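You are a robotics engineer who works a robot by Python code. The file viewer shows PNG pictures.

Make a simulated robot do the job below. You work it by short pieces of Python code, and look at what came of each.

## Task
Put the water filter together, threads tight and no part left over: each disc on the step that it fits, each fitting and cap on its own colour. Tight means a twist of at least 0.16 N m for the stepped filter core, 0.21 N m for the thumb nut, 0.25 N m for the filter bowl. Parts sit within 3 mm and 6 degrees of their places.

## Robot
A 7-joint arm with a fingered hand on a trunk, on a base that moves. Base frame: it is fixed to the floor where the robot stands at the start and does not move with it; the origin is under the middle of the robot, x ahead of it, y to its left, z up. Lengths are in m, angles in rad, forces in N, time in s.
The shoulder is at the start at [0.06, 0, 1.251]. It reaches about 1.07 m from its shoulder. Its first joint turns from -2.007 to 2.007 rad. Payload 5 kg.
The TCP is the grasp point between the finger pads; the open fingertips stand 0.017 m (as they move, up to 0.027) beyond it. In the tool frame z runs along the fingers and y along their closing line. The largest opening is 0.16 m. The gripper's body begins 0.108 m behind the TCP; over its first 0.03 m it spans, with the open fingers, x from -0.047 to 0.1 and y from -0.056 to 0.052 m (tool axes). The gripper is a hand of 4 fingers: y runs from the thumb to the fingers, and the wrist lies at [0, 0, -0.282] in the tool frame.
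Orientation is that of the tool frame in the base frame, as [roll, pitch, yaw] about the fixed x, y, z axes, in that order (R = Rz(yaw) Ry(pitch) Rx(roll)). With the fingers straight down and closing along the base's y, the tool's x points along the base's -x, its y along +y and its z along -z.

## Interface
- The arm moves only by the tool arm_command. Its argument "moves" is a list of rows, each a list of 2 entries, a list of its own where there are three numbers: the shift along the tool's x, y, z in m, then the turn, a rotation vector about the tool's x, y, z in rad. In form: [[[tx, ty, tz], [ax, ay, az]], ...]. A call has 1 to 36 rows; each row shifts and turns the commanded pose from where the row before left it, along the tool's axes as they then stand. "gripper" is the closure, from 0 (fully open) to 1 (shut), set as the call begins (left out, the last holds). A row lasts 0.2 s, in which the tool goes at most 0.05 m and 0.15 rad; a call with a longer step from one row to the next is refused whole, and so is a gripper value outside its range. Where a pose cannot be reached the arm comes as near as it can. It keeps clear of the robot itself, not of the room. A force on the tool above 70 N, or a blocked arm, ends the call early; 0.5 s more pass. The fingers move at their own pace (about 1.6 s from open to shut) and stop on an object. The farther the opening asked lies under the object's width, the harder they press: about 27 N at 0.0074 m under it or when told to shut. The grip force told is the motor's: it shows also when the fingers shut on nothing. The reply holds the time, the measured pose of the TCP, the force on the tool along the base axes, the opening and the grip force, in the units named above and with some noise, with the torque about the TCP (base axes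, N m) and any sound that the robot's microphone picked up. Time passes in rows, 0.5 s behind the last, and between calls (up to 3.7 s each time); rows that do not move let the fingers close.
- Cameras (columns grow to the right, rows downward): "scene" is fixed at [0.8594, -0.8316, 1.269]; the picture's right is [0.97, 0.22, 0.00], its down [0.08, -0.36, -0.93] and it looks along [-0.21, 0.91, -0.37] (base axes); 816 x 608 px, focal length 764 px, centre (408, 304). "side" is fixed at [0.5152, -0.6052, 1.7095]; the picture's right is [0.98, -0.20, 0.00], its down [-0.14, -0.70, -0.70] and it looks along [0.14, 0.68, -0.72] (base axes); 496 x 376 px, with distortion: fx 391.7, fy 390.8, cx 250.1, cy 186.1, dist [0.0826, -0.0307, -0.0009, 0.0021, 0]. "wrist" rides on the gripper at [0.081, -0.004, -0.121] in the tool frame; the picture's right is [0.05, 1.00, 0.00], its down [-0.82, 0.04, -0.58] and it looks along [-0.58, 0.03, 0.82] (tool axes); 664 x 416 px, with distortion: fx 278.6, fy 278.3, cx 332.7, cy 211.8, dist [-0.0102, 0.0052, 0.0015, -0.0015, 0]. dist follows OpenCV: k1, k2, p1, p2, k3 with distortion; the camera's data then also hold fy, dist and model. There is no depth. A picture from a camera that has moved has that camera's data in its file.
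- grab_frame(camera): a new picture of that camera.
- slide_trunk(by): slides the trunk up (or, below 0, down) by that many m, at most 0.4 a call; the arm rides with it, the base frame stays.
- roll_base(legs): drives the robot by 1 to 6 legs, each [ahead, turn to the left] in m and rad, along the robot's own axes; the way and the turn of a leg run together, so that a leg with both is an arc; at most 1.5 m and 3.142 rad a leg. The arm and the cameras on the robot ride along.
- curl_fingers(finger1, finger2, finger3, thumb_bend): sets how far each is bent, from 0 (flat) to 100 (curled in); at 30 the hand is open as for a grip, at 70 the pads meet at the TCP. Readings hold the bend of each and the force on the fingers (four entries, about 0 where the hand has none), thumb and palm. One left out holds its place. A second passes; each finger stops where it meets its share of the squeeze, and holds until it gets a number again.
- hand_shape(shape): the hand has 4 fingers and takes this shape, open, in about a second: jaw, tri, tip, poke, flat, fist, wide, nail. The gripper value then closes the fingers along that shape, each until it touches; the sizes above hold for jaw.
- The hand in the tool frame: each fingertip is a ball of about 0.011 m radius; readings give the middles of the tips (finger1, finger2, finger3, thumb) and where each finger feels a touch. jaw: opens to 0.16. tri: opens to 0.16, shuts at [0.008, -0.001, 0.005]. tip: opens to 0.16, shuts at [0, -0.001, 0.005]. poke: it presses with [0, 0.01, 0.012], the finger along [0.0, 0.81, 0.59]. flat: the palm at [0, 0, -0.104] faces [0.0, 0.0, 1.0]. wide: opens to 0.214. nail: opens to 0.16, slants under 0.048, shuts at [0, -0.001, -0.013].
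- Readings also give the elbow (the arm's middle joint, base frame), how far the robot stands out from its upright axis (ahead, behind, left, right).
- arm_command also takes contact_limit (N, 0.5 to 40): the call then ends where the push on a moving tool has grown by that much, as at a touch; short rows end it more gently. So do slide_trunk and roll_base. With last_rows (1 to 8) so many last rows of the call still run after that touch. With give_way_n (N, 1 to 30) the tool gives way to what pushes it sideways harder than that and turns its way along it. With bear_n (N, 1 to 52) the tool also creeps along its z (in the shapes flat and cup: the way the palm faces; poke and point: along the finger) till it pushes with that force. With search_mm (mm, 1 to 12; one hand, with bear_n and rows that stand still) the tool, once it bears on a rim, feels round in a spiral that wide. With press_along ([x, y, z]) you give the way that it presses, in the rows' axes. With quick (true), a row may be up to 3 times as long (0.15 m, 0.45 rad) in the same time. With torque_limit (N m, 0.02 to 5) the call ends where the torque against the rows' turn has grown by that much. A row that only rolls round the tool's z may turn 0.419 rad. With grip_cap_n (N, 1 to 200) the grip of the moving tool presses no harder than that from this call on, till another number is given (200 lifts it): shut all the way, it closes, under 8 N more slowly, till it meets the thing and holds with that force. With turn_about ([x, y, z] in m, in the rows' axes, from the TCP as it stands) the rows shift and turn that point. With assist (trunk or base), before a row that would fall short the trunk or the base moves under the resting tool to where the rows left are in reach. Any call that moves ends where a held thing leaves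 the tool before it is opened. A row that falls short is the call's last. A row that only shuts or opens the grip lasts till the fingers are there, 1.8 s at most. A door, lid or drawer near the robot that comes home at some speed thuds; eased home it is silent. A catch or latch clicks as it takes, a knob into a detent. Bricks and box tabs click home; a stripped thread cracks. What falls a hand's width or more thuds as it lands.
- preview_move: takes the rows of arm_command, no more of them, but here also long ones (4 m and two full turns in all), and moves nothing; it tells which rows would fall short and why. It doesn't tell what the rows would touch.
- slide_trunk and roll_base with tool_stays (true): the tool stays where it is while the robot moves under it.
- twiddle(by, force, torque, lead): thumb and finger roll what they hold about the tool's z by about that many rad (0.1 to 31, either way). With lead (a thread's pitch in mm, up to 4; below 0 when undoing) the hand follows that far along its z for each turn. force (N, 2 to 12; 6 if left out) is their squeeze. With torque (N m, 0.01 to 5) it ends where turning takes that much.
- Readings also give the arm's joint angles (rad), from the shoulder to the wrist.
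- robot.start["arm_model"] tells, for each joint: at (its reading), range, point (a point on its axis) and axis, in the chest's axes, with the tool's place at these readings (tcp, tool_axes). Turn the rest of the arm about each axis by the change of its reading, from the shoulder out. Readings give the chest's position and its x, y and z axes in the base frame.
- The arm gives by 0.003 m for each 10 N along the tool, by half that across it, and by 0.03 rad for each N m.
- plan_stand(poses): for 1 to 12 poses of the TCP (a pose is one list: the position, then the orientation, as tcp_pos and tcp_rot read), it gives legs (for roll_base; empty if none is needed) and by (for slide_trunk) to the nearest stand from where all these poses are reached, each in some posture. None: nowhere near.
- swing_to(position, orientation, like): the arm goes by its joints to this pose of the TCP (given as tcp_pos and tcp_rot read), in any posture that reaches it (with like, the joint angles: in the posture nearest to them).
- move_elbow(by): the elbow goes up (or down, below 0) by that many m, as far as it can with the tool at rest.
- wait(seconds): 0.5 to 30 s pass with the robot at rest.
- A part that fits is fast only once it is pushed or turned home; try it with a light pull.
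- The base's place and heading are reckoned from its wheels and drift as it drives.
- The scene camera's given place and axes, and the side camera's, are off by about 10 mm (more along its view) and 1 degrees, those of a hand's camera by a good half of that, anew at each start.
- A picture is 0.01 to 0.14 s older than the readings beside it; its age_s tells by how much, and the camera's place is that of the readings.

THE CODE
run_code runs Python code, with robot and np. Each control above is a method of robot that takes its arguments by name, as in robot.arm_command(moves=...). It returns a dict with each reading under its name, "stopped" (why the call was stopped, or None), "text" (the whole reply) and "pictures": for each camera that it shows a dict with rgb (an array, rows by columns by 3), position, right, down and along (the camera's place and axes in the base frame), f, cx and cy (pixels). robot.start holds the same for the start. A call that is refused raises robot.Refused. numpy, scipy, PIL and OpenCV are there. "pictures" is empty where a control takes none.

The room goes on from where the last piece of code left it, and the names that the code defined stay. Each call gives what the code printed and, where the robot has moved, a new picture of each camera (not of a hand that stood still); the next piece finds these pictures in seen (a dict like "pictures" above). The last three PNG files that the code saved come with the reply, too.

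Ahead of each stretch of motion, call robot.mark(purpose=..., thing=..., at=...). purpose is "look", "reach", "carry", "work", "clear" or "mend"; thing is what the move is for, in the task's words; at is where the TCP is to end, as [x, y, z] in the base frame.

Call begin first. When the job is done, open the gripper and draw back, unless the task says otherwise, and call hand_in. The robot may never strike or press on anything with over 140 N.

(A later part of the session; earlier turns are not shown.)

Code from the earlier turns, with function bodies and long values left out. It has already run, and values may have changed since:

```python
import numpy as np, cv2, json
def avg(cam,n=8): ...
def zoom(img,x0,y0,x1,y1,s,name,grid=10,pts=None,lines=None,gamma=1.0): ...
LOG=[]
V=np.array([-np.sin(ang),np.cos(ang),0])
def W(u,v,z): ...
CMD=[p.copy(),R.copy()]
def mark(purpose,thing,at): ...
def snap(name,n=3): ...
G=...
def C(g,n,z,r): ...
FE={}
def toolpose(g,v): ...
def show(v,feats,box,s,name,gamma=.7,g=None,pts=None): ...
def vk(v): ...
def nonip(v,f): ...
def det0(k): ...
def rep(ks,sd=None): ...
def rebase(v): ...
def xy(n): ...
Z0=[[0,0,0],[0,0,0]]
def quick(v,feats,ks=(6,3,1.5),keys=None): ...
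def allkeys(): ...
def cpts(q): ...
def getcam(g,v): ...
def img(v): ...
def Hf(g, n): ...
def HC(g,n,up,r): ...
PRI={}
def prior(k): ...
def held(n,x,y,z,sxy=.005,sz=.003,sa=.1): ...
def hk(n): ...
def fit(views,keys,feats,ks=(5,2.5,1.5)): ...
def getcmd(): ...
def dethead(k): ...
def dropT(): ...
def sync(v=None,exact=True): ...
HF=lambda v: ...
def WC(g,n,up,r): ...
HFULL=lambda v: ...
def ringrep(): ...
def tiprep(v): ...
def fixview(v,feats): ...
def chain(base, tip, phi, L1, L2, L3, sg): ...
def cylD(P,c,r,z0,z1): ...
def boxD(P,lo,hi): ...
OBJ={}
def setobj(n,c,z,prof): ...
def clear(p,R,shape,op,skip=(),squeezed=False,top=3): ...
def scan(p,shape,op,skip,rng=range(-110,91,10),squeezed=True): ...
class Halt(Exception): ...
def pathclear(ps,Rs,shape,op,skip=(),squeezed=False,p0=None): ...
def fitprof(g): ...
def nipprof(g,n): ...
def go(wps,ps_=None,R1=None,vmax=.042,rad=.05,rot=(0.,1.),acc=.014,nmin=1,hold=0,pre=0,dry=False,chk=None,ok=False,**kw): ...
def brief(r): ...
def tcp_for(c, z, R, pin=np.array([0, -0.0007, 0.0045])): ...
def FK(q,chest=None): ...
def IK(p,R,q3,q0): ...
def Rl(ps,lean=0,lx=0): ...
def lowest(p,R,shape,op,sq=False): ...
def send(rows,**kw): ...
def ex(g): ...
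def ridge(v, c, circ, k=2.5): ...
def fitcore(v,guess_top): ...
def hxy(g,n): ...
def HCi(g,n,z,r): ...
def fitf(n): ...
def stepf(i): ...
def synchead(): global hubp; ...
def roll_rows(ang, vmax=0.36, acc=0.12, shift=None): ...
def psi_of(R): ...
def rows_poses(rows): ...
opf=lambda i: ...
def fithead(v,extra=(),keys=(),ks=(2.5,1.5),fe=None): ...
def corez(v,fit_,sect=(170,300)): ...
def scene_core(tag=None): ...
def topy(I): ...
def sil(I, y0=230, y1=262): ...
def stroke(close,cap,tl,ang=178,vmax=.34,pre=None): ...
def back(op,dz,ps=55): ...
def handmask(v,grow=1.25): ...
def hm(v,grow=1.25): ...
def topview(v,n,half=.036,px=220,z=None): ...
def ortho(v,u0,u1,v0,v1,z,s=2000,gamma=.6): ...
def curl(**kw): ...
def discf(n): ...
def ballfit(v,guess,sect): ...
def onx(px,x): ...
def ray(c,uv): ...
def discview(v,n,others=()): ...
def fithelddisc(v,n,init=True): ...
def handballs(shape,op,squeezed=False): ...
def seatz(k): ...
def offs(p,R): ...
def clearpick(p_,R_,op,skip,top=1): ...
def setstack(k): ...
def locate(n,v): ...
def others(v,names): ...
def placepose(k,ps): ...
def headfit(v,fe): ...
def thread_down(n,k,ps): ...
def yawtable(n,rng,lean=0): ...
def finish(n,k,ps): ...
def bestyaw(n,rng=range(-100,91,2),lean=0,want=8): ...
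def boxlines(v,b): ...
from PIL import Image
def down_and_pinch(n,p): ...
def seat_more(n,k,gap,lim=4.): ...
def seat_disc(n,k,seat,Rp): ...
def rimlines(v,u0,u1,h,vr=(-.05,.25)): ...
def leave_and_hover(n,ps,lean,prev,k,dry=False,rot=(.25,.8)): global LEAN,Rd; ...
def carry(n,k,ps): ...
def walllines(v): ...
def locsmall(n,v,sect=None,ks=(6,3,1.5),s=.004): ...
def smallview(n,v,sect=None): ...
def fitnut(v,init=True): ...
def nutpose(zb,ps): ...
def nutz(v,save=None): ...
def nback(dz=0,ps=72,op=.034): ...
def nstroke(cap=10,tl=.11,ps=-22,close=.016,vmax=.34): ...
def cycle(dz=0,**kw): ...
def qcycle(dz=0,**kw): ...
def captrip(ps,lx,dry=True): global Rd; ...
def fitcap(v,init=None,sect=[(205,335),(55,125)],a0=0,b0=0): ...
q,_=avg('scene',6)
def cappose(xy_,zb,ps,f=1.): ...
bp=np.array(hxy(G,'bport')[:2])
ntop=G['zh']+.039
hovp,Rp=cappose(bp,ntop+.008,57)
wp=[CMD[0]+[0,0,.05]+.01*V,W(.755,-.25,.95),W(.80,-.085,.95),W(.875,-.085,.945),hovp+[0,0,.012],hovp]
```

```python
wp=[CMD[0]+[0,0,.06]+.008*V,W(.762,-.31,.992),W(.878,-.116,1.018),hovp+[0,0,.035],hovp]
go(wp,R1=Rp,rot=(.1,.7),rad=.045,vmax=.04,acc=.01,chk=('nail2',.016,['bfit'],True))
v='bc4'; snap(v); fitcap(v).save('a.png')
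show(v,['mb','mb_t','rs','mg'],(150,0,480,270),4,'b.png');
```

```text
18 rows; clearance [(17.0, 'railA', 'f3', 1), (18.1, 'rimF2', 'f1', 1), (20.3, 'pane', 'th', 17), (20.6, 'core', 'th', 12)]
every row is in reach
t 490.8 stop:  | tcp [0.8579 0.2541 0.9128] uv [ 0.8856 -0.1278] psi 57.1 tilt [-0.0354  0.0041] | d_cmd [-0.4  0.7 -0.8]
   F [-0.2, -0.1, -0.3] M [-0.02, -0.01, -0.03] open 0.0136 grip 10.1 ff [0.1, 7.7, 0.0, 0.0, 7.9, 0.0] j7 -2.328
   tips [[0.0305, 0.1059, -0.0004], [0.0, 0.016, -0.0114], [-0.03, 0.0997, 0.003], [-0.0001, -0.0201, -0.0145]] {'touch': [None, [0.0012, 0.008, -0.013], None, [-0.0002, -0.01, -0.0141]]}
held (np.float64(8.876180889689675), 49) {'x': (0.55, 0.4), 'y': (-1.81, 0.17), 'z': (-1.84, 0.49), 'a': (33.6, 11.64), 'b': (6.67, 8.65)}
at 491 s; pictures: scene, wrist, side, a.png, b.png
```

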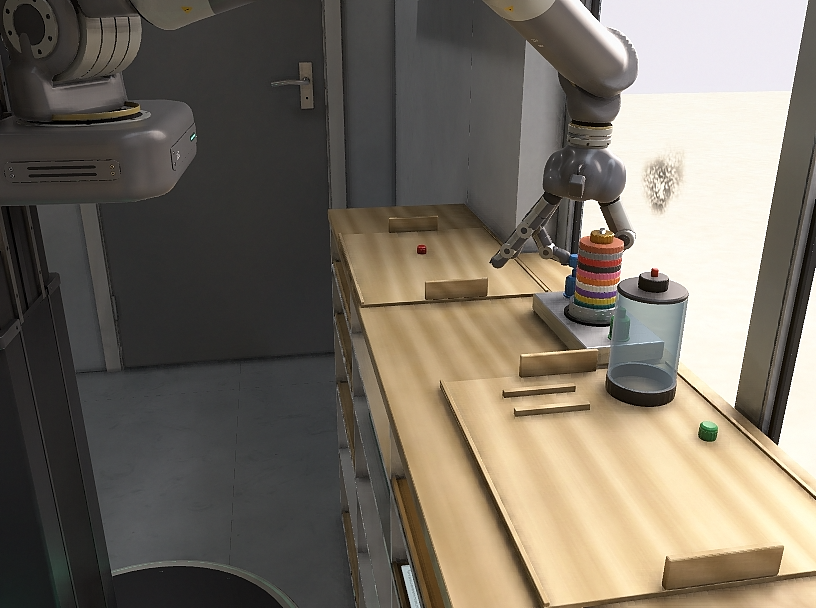

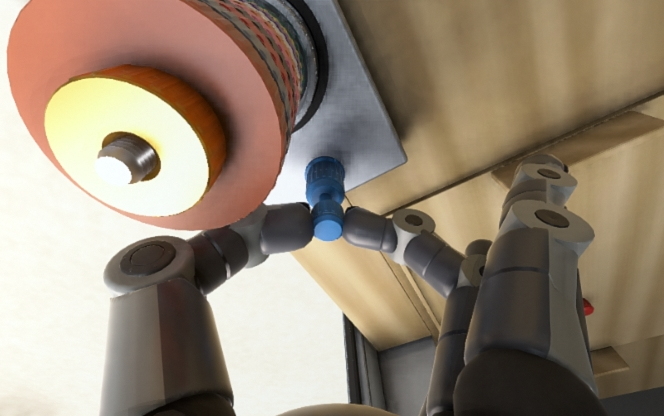

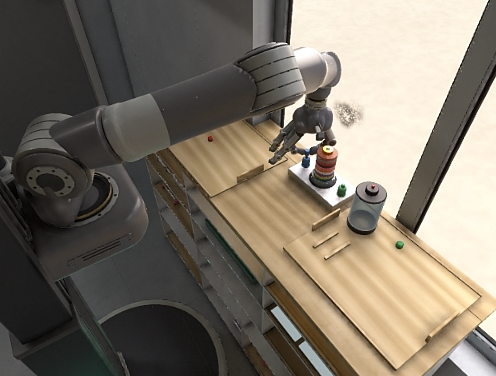

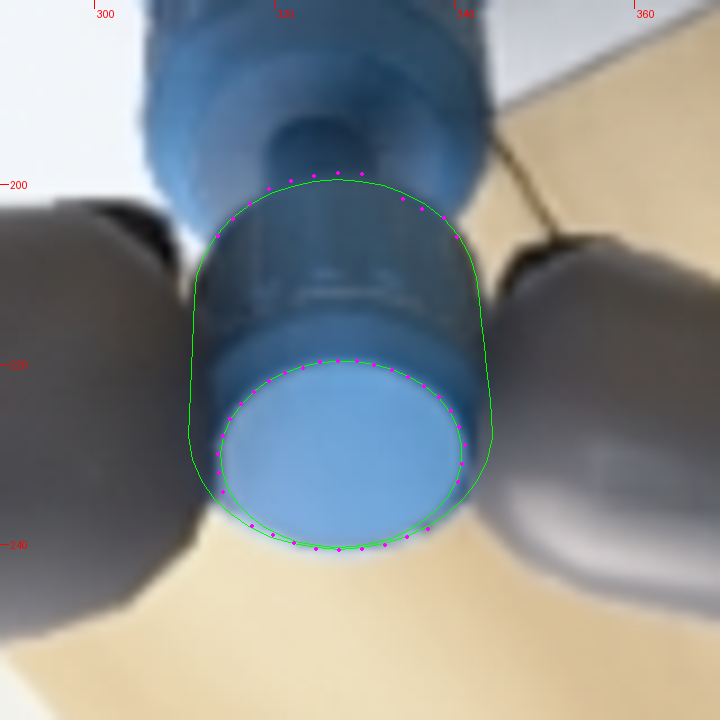

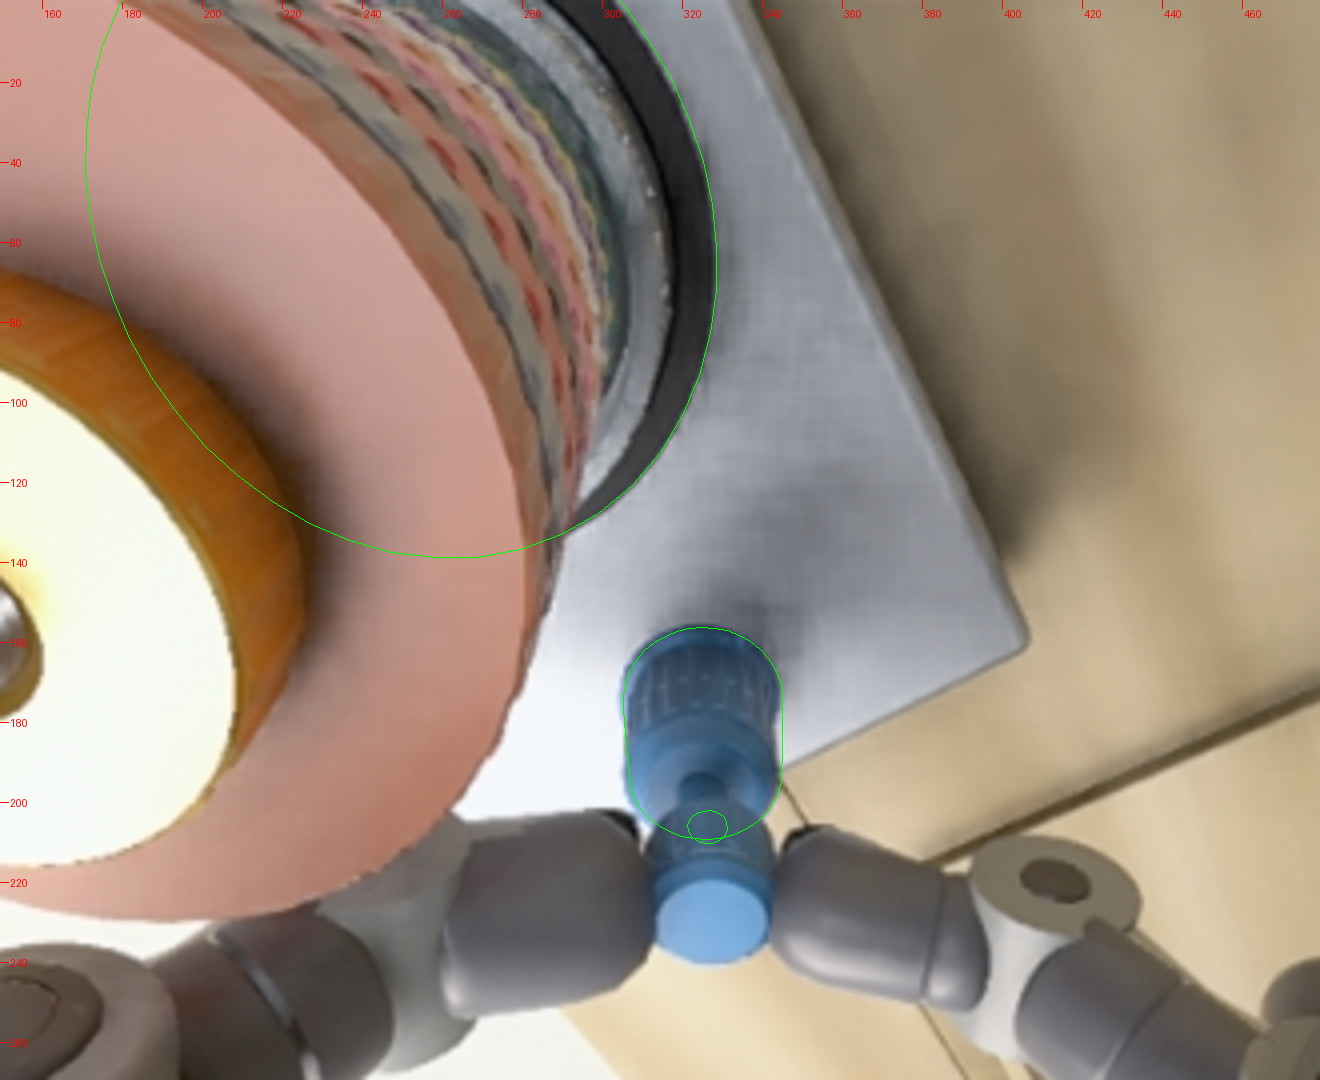

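```python
for k_,x in zip(hk('hw'),(0.,-.00172,-.00145,.0346,-.003)): G[k_]=x
print({k:round(G[k]*1e3,2) for k in('nz_b','nr_b','nz_g','nr_g','port_R','port_t')})
G['fb_x'],G['fb_y']=bp; PRI['fb_x']=(bp[0],.0005); PRI['fb_y']=(bp[1],.0005); zh=G['zh']
FE['fb']=('hull',lambda g:[C(g,'fb',zh,g['port_R']),C(g,'fb',zh+g['port_t'],g['port_R']),C(g,'fb',zh+.0252,.0118),C(g,'fb',zh+.0288,.0088)],FE['mb'][2])
FE['fb_n']=('hull',lambda g:[C(g,'fb',zh+.0288,g['nr_b'])],{'mode':'rgb'})
v='bc4'; o=fit([v],vk(v)+['fb_x','fb_y'],[(v,'fb',[(140,400)]),(v,'rs',[(305,410)]),(v,'fb_n',[(200,340)])],ks=(3,1.5)); p,R=toolpose(G,v)
def capoff(p,R,xy_):
    o_,Ro=Hf(G,'hw'); c=p+R@o_; print('   cap-nipple xy',((c[:2]-xy_)*1e3).round(2),'bottom above plate',round((c[2]-zh)*1e3,1),'tilt',((R@Ro)[:2,2]*1e3).round(0)); return c
print(o[:2],'fit moved',((xy('fb')-bp)*1e3).round(2),'tool-CMD',((p-CMD[0])*1e3).round(2)); c=capoff(p,R,xy('fb'))
show(v,['fb','fb_n','rs'],(270,120,380,250),8,'a.png');
```

```text
{'nz_b': 39.1, 'nr_b': 3.9, 'nz_g': 39.1, 'nr_g': 5.5, 'port_R': np.float64(13.76), 'port_t': np.float64(1.11)}
(np.float64(15.180294713426196), 59) fit moved [ 0.41 -0.32] tool-CMD [-0.54 -0.45 -1.6 ]
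   cap-nipple xy [-0.93 -0.17] bottom above plate 45.4 tilt [-1.  2.]
at 491 s; pictures: a.png
```

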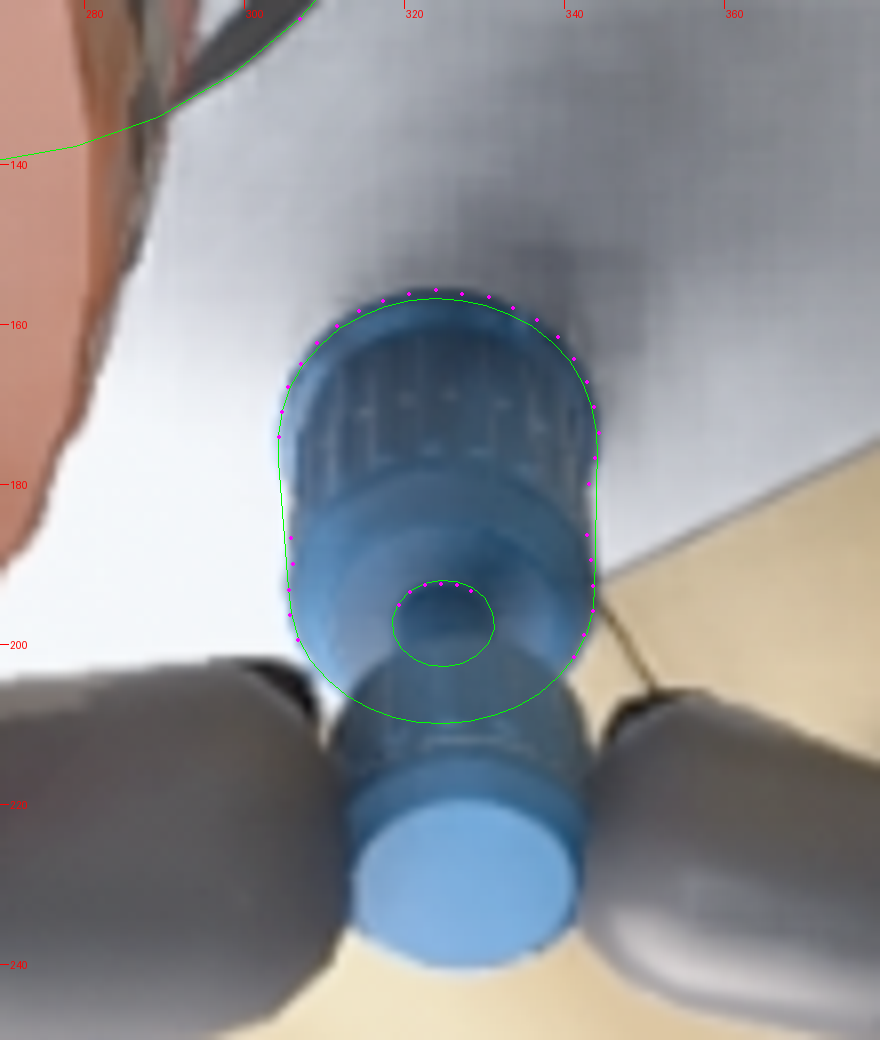

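```python
CMD[0]=CMD[0]+(p-CMD[0])*[.8,.8,.8]
fxy=xy('fb').copy(); a1,Rp=cappose(fxy,ntop+.002,57); end,_=cappose(fxy,zh+.0268,57)
mark('work','blue cap',end)
r=go([a1,end],R1=Rp,vmax=.0022,acc=.0022,rad=.001,contact_limit=6)
print(r['text'][:600])
v='bc5'; snap(v); im=fitcap(v,sect=[(55,125)]); im.save('a.png')
o=fit([v],vk(v),[(v,'fb',[(170,370)]),(v,'rs',[(305,410)])],ks=(3,1.5)); p,R=toolpose(G,v); c=capoff(p,R,fxy)
q,_=avg('scene',6); zoom(q['rgb'],535,240,615,310,11,'b.png');
```

```text
t 492.9 stop:  | tcp [0.8588 0.2536 0.8967] uv [ 0.8862 -0.1287] psi 57.1 tilt [-0.0334  0.0038] | d_cmd [0.1 0.5 3.3]
   F [-0.6, -0.7, 2.9] M [0.0, 0.01, 0.02] open 0.0134 grip 10.0 ff [0.1, 8.2, 0.0, 0.1, 8.3, 0.1] j7 -2.32
   tips [[0.0305, 0.1059, -0.0004], [-0.0002, 0.0158, -0.0128], [-0.03, 0.0997, 0.003], [-0.0001, -0.0201, -0.0145]] {'touch': [None, [0.0007, 0.0085, -0.0134], None, [0.0001, -0.0106, -0.0153]]}
clock: 492.9
tcp_pos: [0.8588, 0.2536, 0.8967]
tcp_rot: [3.108, -0.001, -1.714]
contact_force: [-0.6, -0.7, 2.9]
moment: [0.0, 0.01, 0.02]
opening: 0.0134
grasp_force: 10.0
shape: nail
bend: [16.0, 73.0, 22.0, 57.0]
finger forces: [0.1, 8.2, 0.0, 0.1, 8.3, 0.1]
fingertips: [[0.0305, 0.1059, -0.0004], [-0.0002, 0.0158, -0.0128], [-0.03, 0.0997, 0.003], [-0.0001, -0.0201, -0.0145]]
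touch: [-, [0.0007, 0.0085, -0.0134], -, [0.0001, -0.0106, -0.0153]]
joint angles: [0.44, 1.251, 0.93, 1.363, -1.377, 1.258, -2.32]
elbow: [0.6637, -0.0347, 1.3521]
joints allow a turn about the tool's z of: [6.283, -
held (np.float64(4.206531744591725), 36) {'x': (-0.4, 0.66), 'y': (-1.44, 0.29), 'z': (-1.78, 0.68), 'a': (21.73, 17.85), 'b': (-13.05, 11.47)}
   cap-nipple xy [0.33 0.53] bottom above plate 30.3 tilt [-9. 15.]
at 493 s; pictures: scene, wrist, side, a.png, b.png
```

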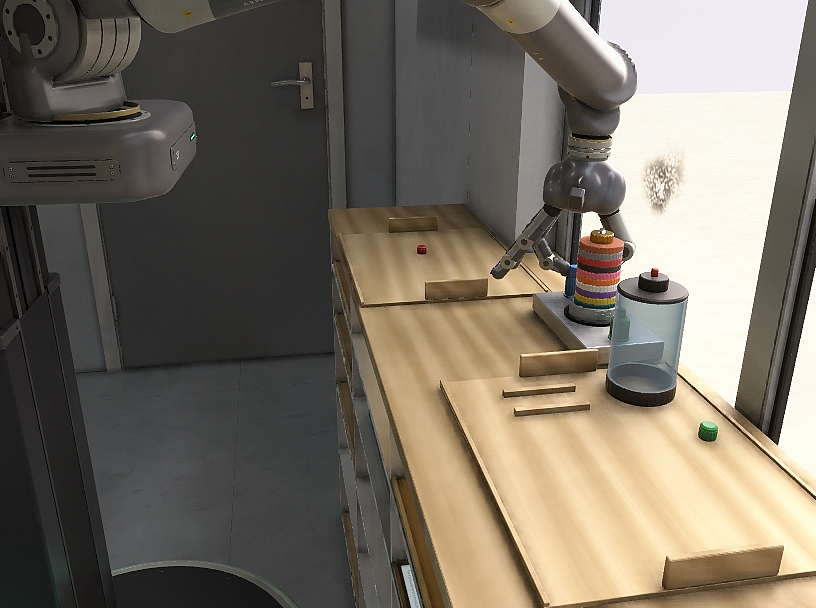

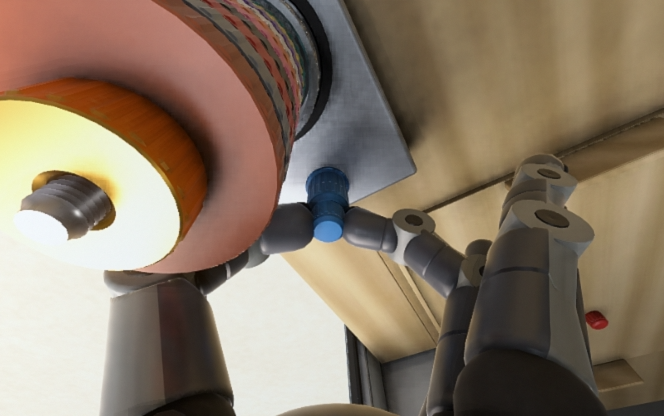

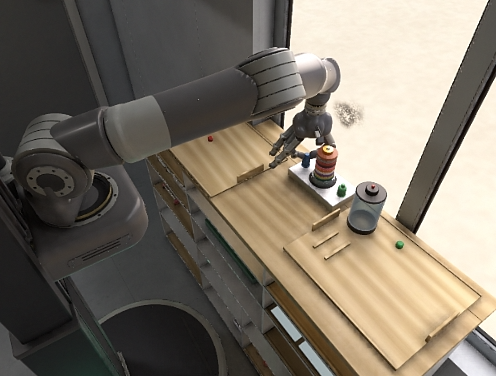

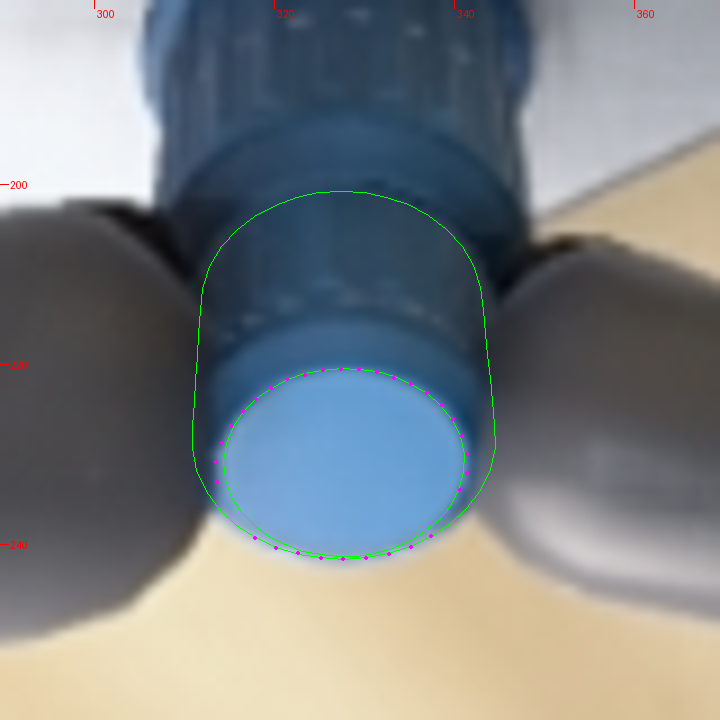

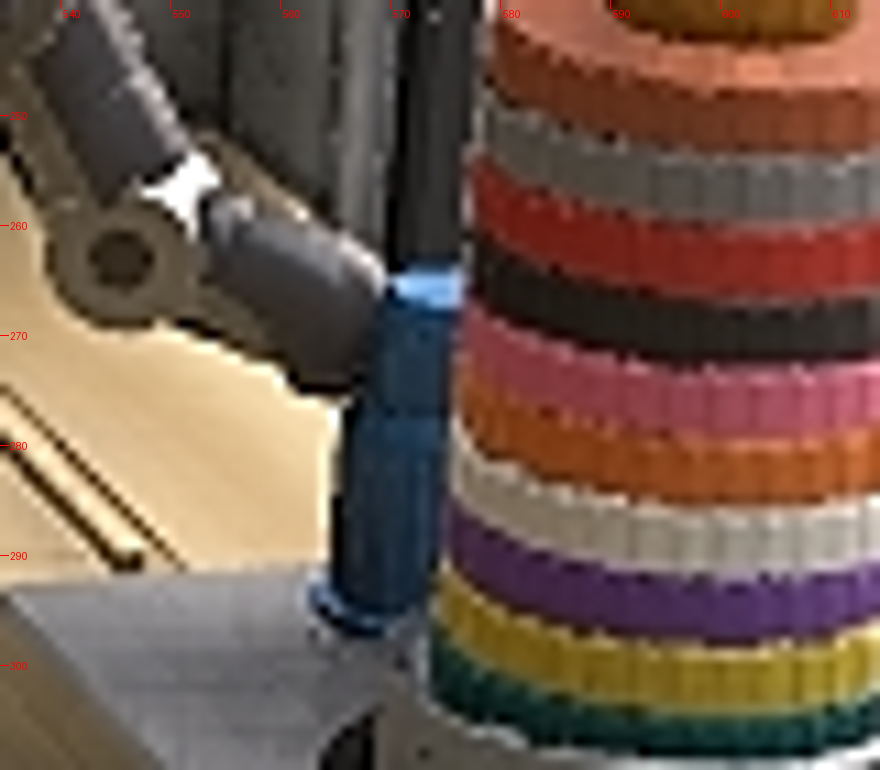

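```python
for r_ in LOG:
    ex={k:v for k,v in r_.items() if 'sound' in k or 'hear' in k or 'micro' in k}
    if ex: print(r_['clock'],ex,r_['contact_force'],r_['stopped'])
dn=lambda z:[[float(x) for x in CMD[1].T@np.array([0,0,-z])],[0,0,0]]
r=send([dn(.001)]*4,contact_limit=6)
```

```text
82.6 {'heard': 'snap'} [-0.3, -1.0, 2.2] stopped in row 7: the force on the tool changed by as much as was asked; the commanded pose now lies on the row's line, as far along as the tool got
98.0 {'heard': 'snap'} [0.6, 0.1, 1.3] stopped in row 7: the force on the tool changed by as much as was asked; the commanded pose now lies on the row's line, as far along as the tool got
t 494.4 stop: stopped in row 4: the force on the tool changed by as much as was asked; the commanded pos | tcp [0.8587 0.2536 0.8965] uv [ 0.8861 -0.1286] psi 57.1 tilt [-0.0334  0.0038] | d_cmd [0.  0.5 7.1]
   F [0.6, -0.4, 2.4] M [0.01, 0.0, -0.01] open 0.0136 grip 9.9 ff [0.0, 8.8, 0.1, 0.1, 8.9, 0.0] j7 -2.32
   tips [[0.0305, 0.1059, -0.0004], [-0.0002, 0.0158, -0.0128], [-0.03, 0.0997, 0.003], [-0.0001, -0.0201, -0.0145]] {'touch': [None, [0.001, 0.0079, -0.0132], None, [-0.001, -0.0106, -0.0153]]}
at 494 s; pictures: scene, wrist, side
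```

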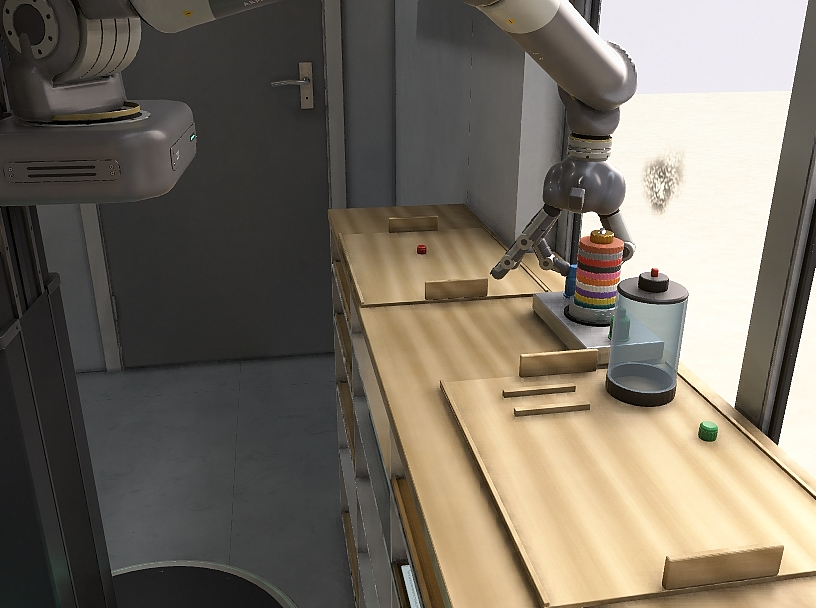

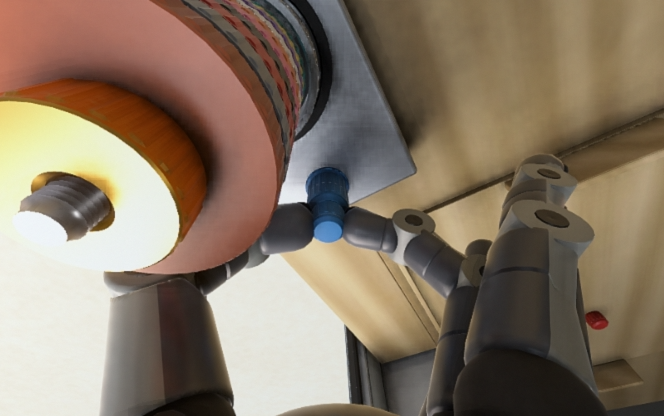

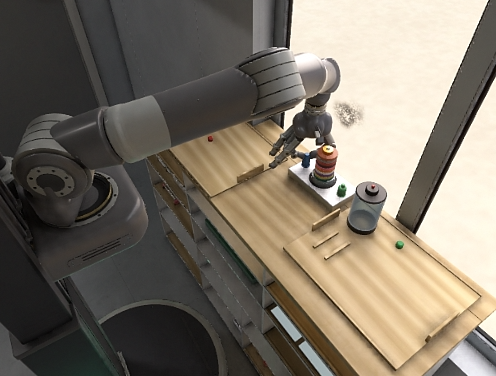

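```python
CMD[:]=getcmd(); v='bc6'; snap(v,6)
G['cz']=zh+.0288+G['cap_h']; PRI['cz']=(G['cz'],.003)
FE['ct']=('hull',lambda g:[C(g,'fb',g['cz'],g['cap_tr'])],{'mode':'rgb'})
FE['cb']=('hull',lambda g:[C(g,'fb',g['cz']-g['cap_h'],g['cap_r'])],{'mode':'rgb'})
FE['fs']=('hull',lambda g:[C(g,'fb',zh+.0288,.0088)],{'mode':'rgb'})
FE['fs2']=('hull',lambda g:[C(g,'fb',zh+.0252,.0118)],{'mode':'rgb'})
o=fit([v],vk(v)+['cz'],[(v,'fb',[(170,370)]),(v,'rs',[(305,410)]),(v,'ct')],ks=(3,1.5)); p,R=toolpose(G,v)
print(o[:2],'cap top',(G['cz']-zh)*1e3,o[2]['cz']*1e3,'bottom',(G['cz']-zh-G['cap_h'])*1e3,'tool z',(p[2]-zh)*1e3)
I=img(v); im=zoom(I,295,160,365,250,12,None,gamma=.55); im2=show(v,['fb','ct','cb','fs2'],(295,160,365,250),12,None,gamma=.55)
Wd=Image.new('RGB',(im.width*2,im.height)); Wd.paste(im,(0,0)); Wd.paste(im2,(im.width,0)); Wd.save('a.png')
q,_=avg('scene',12); zoom(q['rgb'],555,255,590,302,20,'b.png',gamma=.55)
q,_=avg('side',12); zoom(q['rgb'],285,140,330,180,20,'c.png',gamma=.7);
```

```text
(np.float64(20.020526067800937), 82) cap top 46.30600430101983 0.30231198131383175 bottom 30.907344315656246 tool z 28.21762474772138
at 494 s; pictures: scene, wrist, side, a.png, b.png, c.png
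```

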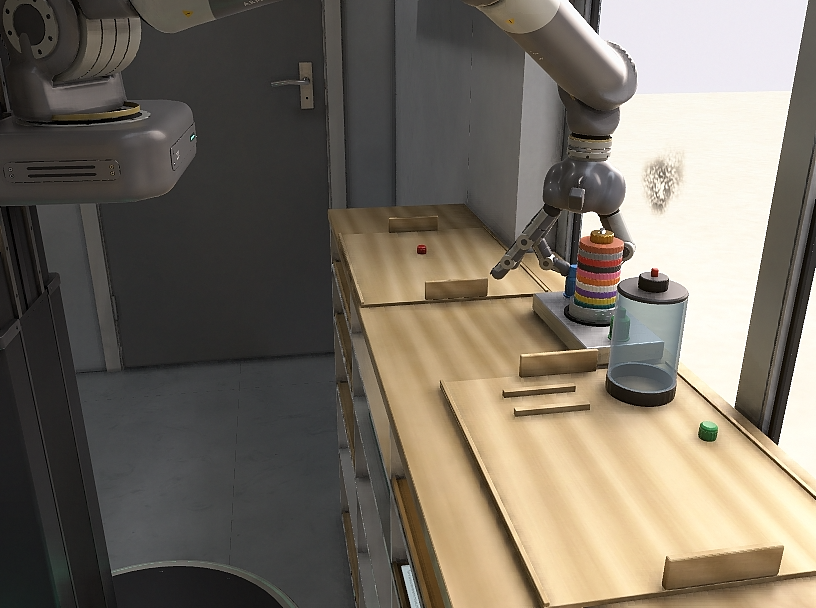

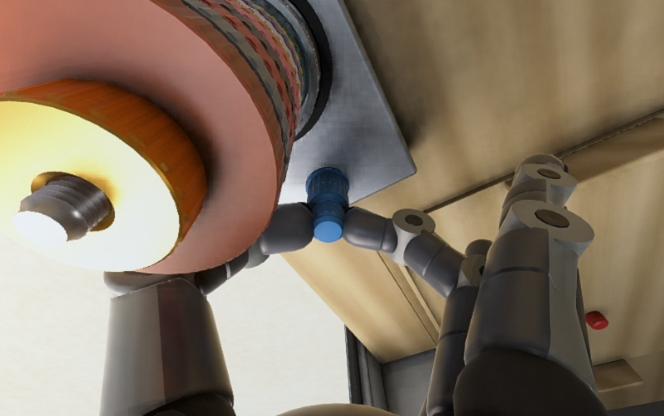

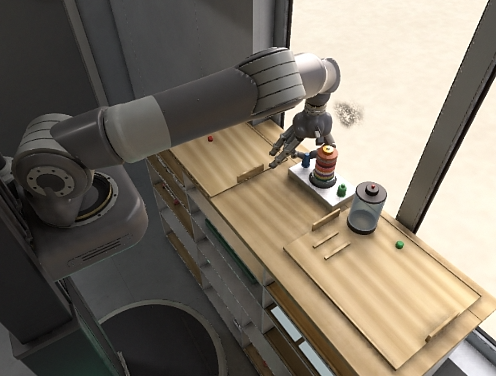

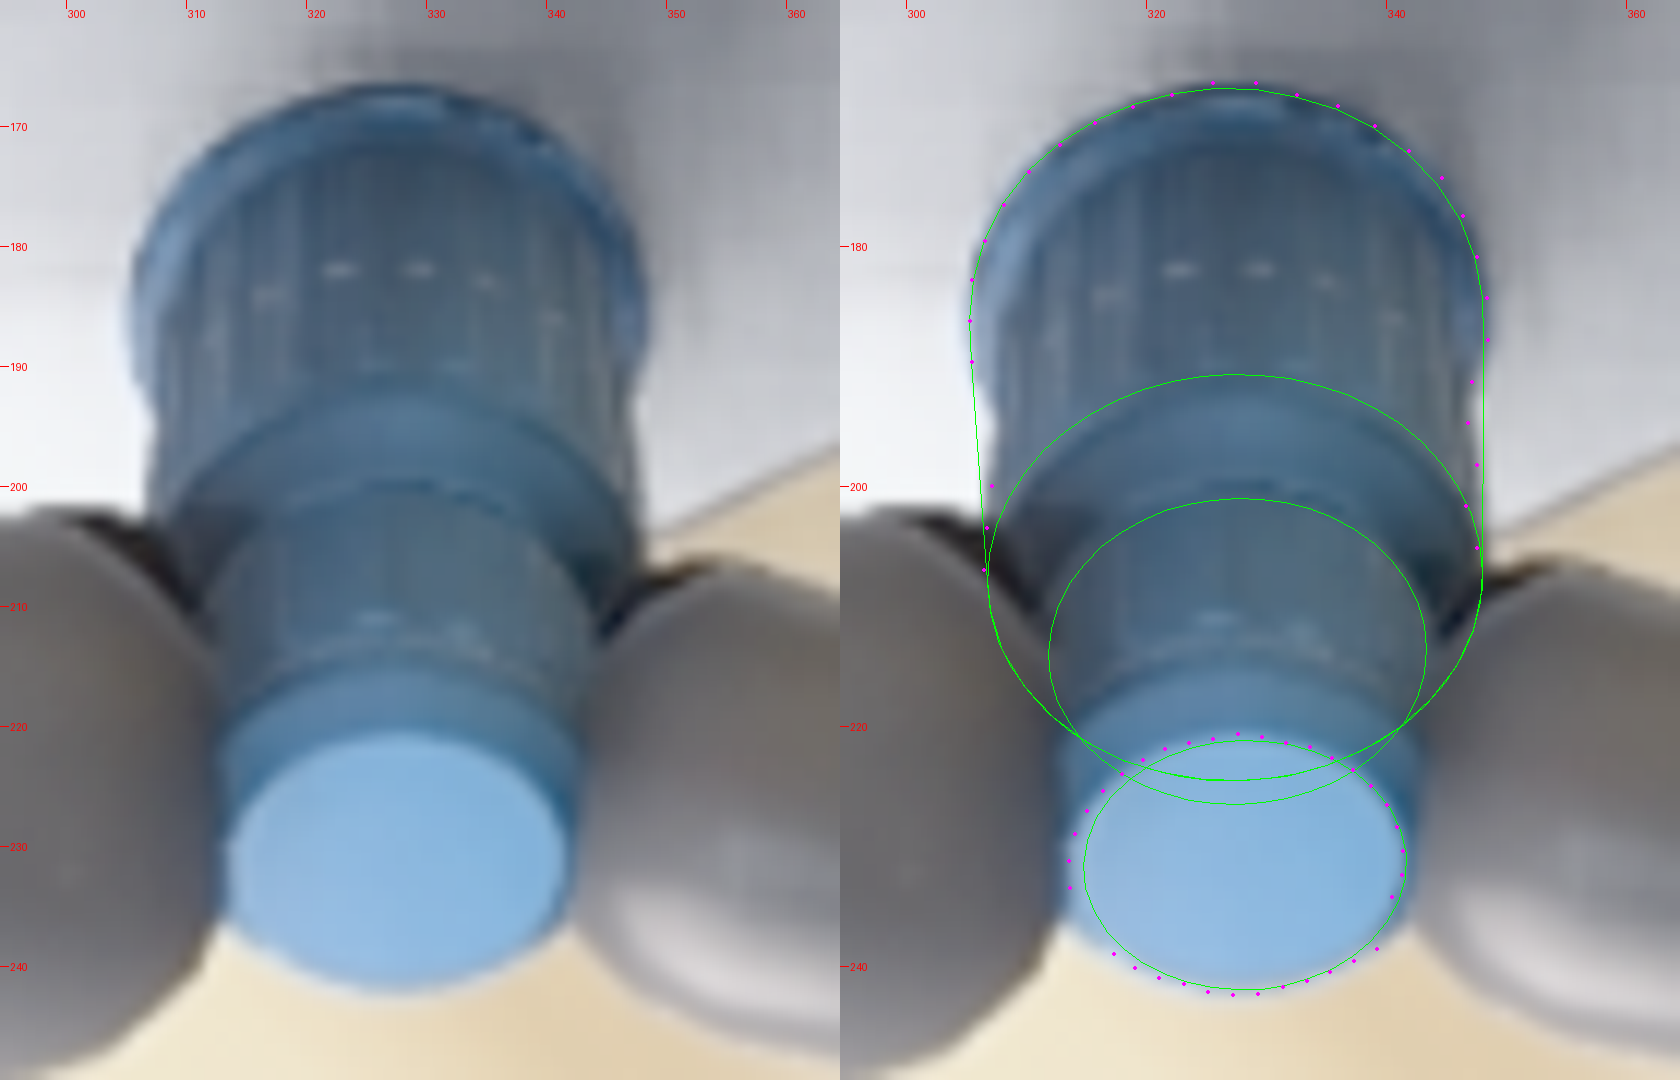

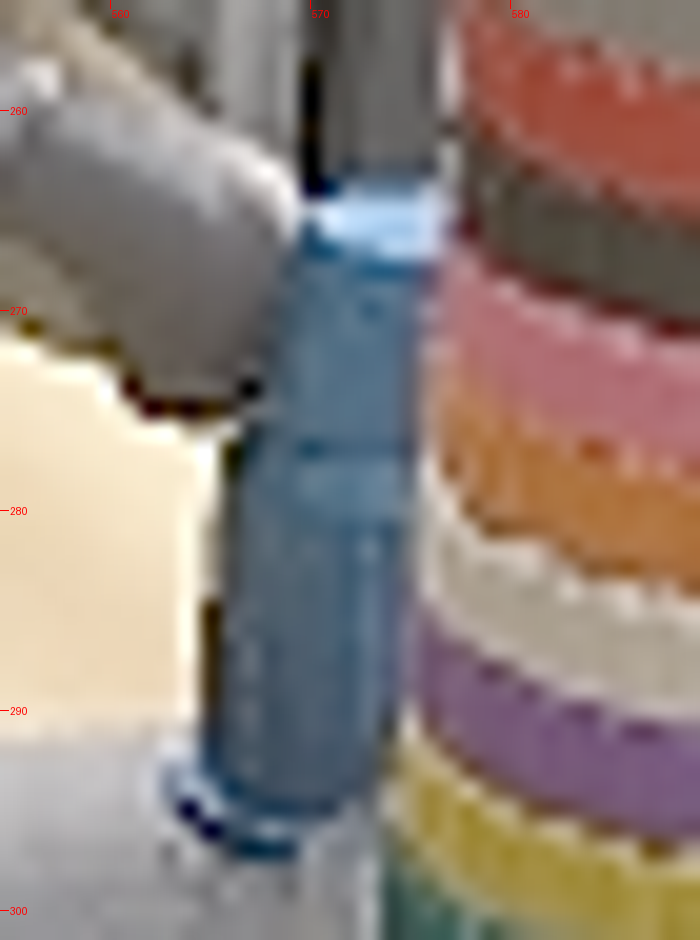

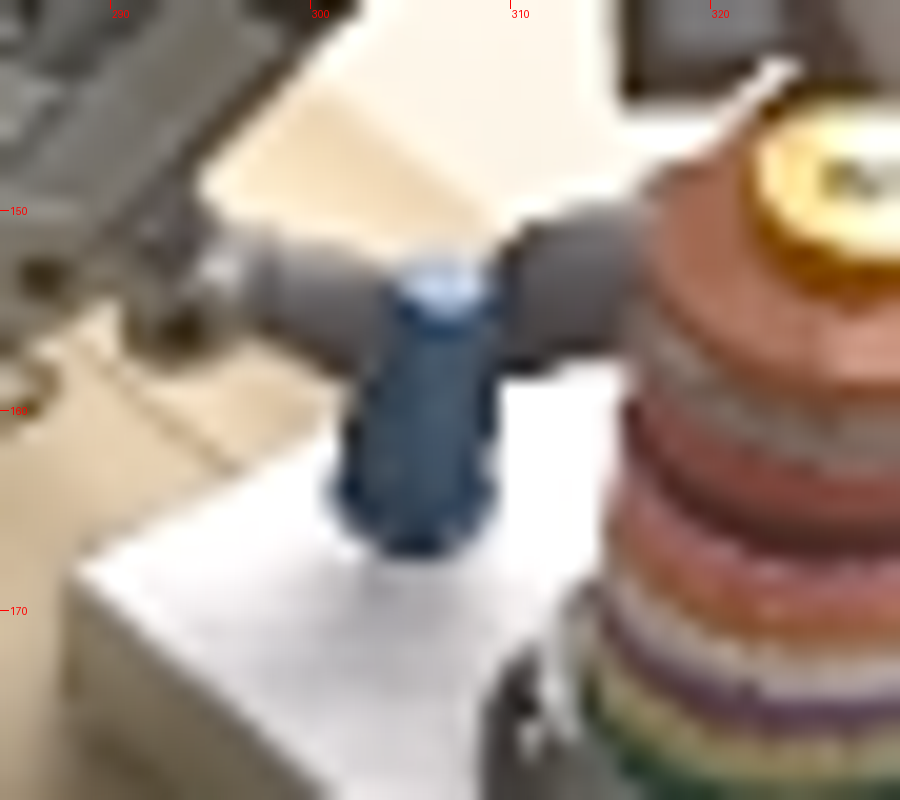

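```python
r=send([dn(-.001)]*3+[Z0]*3)
v='bc7'; snap(v,5); PRI['cz']=(G['cz'],.003)
o=fit([v],vk(v)+['cz'],[(v,'fb',[(170,370)]),(v,'rs',[(305,410)]),(v,'ct')],ks=(3,1.5)); p,R=toolpose(G,v)
print(o[:2],'cap top',(G['cz']-zh)*1e3,'tool z',(p[2]-zh)*1e3)
zoom(img(v),295,160,365,250,10,'a.png',gamma=.55);
```

```text
t 495.7 stop:  | tcp [0.8583 0.2531 0.8978] uv [ 0.8855 -0.1289] psi 57.1 tilt [-0.0334  0.0038] | d_cmd [-0.8  0.   0.3]
   F [-0.4, 0.0, -0.1] M [-0.01, 0.0, -0.01] open 0.0133 grip 10.2 ff [0.0, 7.9, 0.0, 0.0, 8.0, 0.0] j7 -2.32
   tips [[0.0305, 0.1059, -0.0004], [-0.0002, 0.0158, -0.0128], [-0.03, 0.0997, 0.003], [-0.0001, -0.0201, -0.0145]] {'mean force': [0.15, 0.37, -0.41], 'touch': [None, [0.0012, 0.0079, -0.0132], None, [0.0004, -0.0105, -0.0139]]}
(np.float64(20.566667923281233), 84) cap top 46.77272119813436 tool z 29.615176016024147
at 496 s; pictures: scene, wrist, side, a.png
```

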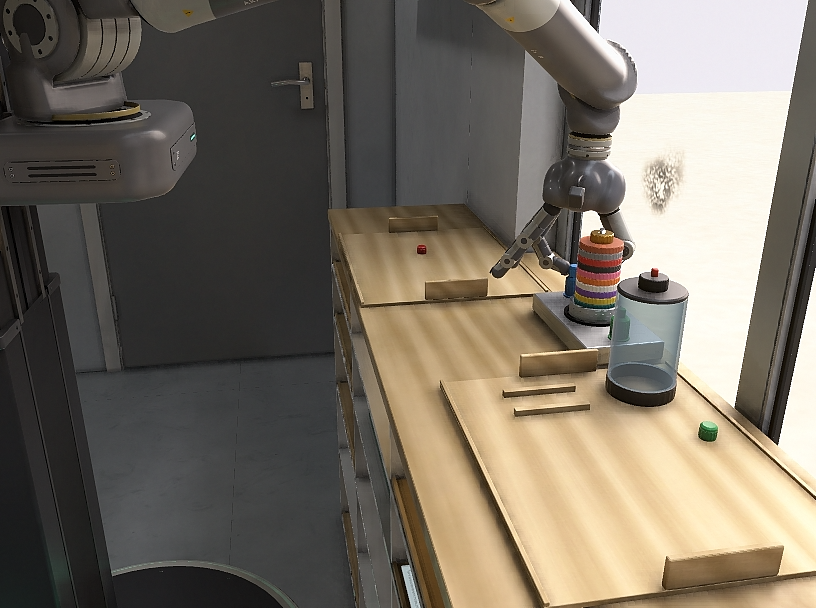

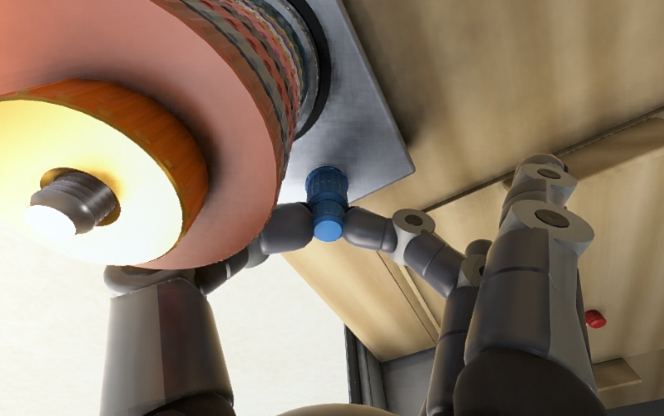

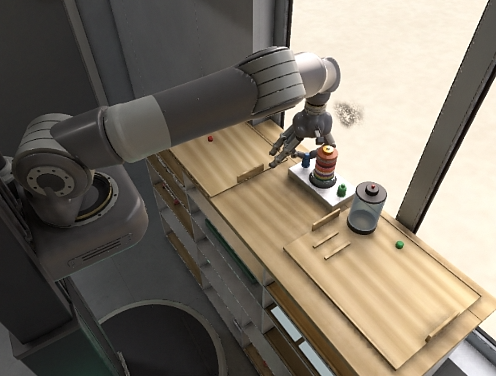

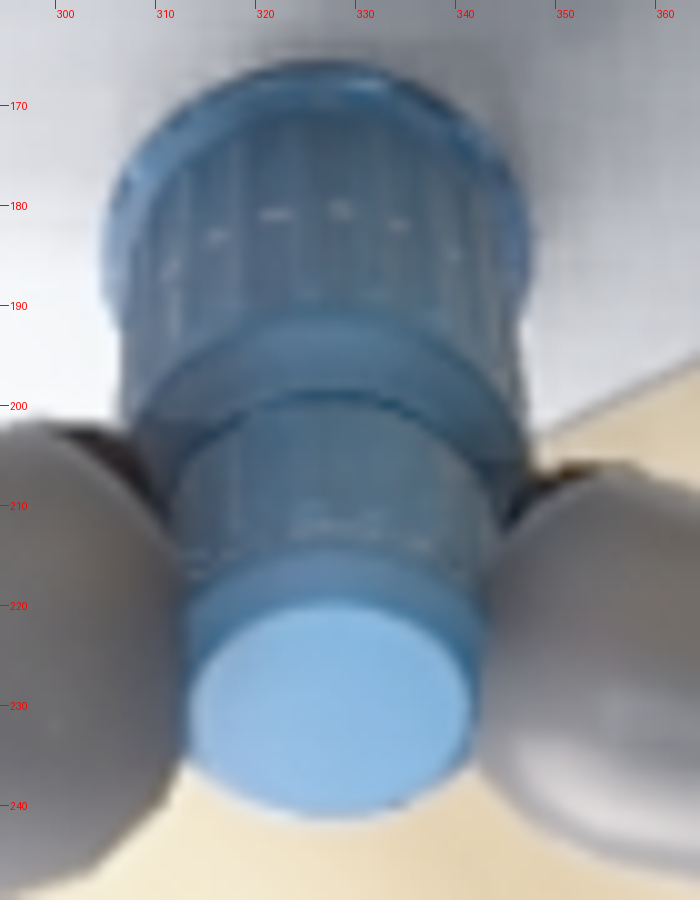

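```python
r=send([Z0]+[dn(.0013)]*11,gripper=1.,grip_cap_n=20,contact_limit=15)
v='bc8'; snap(v,5); PRI['cz']=(G['cz'],.003)
o=fit([v],vk(v)+['cz'],[(v,'fb',[(170,370)]),(v,'rs',[(305,410)]),(v,'ct')],ks=(3,1.5)); p,R=toolpose(G,v)
print(o[:2],'cap top',(G['cz']-zh)*1e3,'tool z',(p[2]-zh)*1e3)
zoom(img(v),295,160,365,250,10,'a.png',gamma=.55);
```

```text
t 498.2 stop: stopped in row 10: the force on the tool changed by as much as was asked; the commanded po | tcp [0.8597 0.2545 0.8954] uv [ 0.8874 -0.1282] psi 57.0 tilt [-0.0298  0.0074] | d_cmd [ 0.6  1.4 12.2]
   F [0.6, 0.2, 2.4] M [0.0, 0.0, -0.01] open 0.0116 grip 20.1 ff [0.0, 17.8, 0.0, 0.0, 18.4, 0.0] j7 -2.314
   tips [[0.0296, 0.0957, 0.0036], [0.0004, 0.0144, -0.0118], [-0.0301, 0.096, 0.0046], [-0.0008, -0.0186, -0.0149]] {'touch': [None, [0.0003, 0.0081, -0.0119], None, [-0.0009, -0.0098, -0.0136]]}
(np.float64(17.78079925095954), 85) cap top 46.32907035492251 tool z 28.185358044881426
at 498 s; pictures: scene, wrist, side, a.png
```

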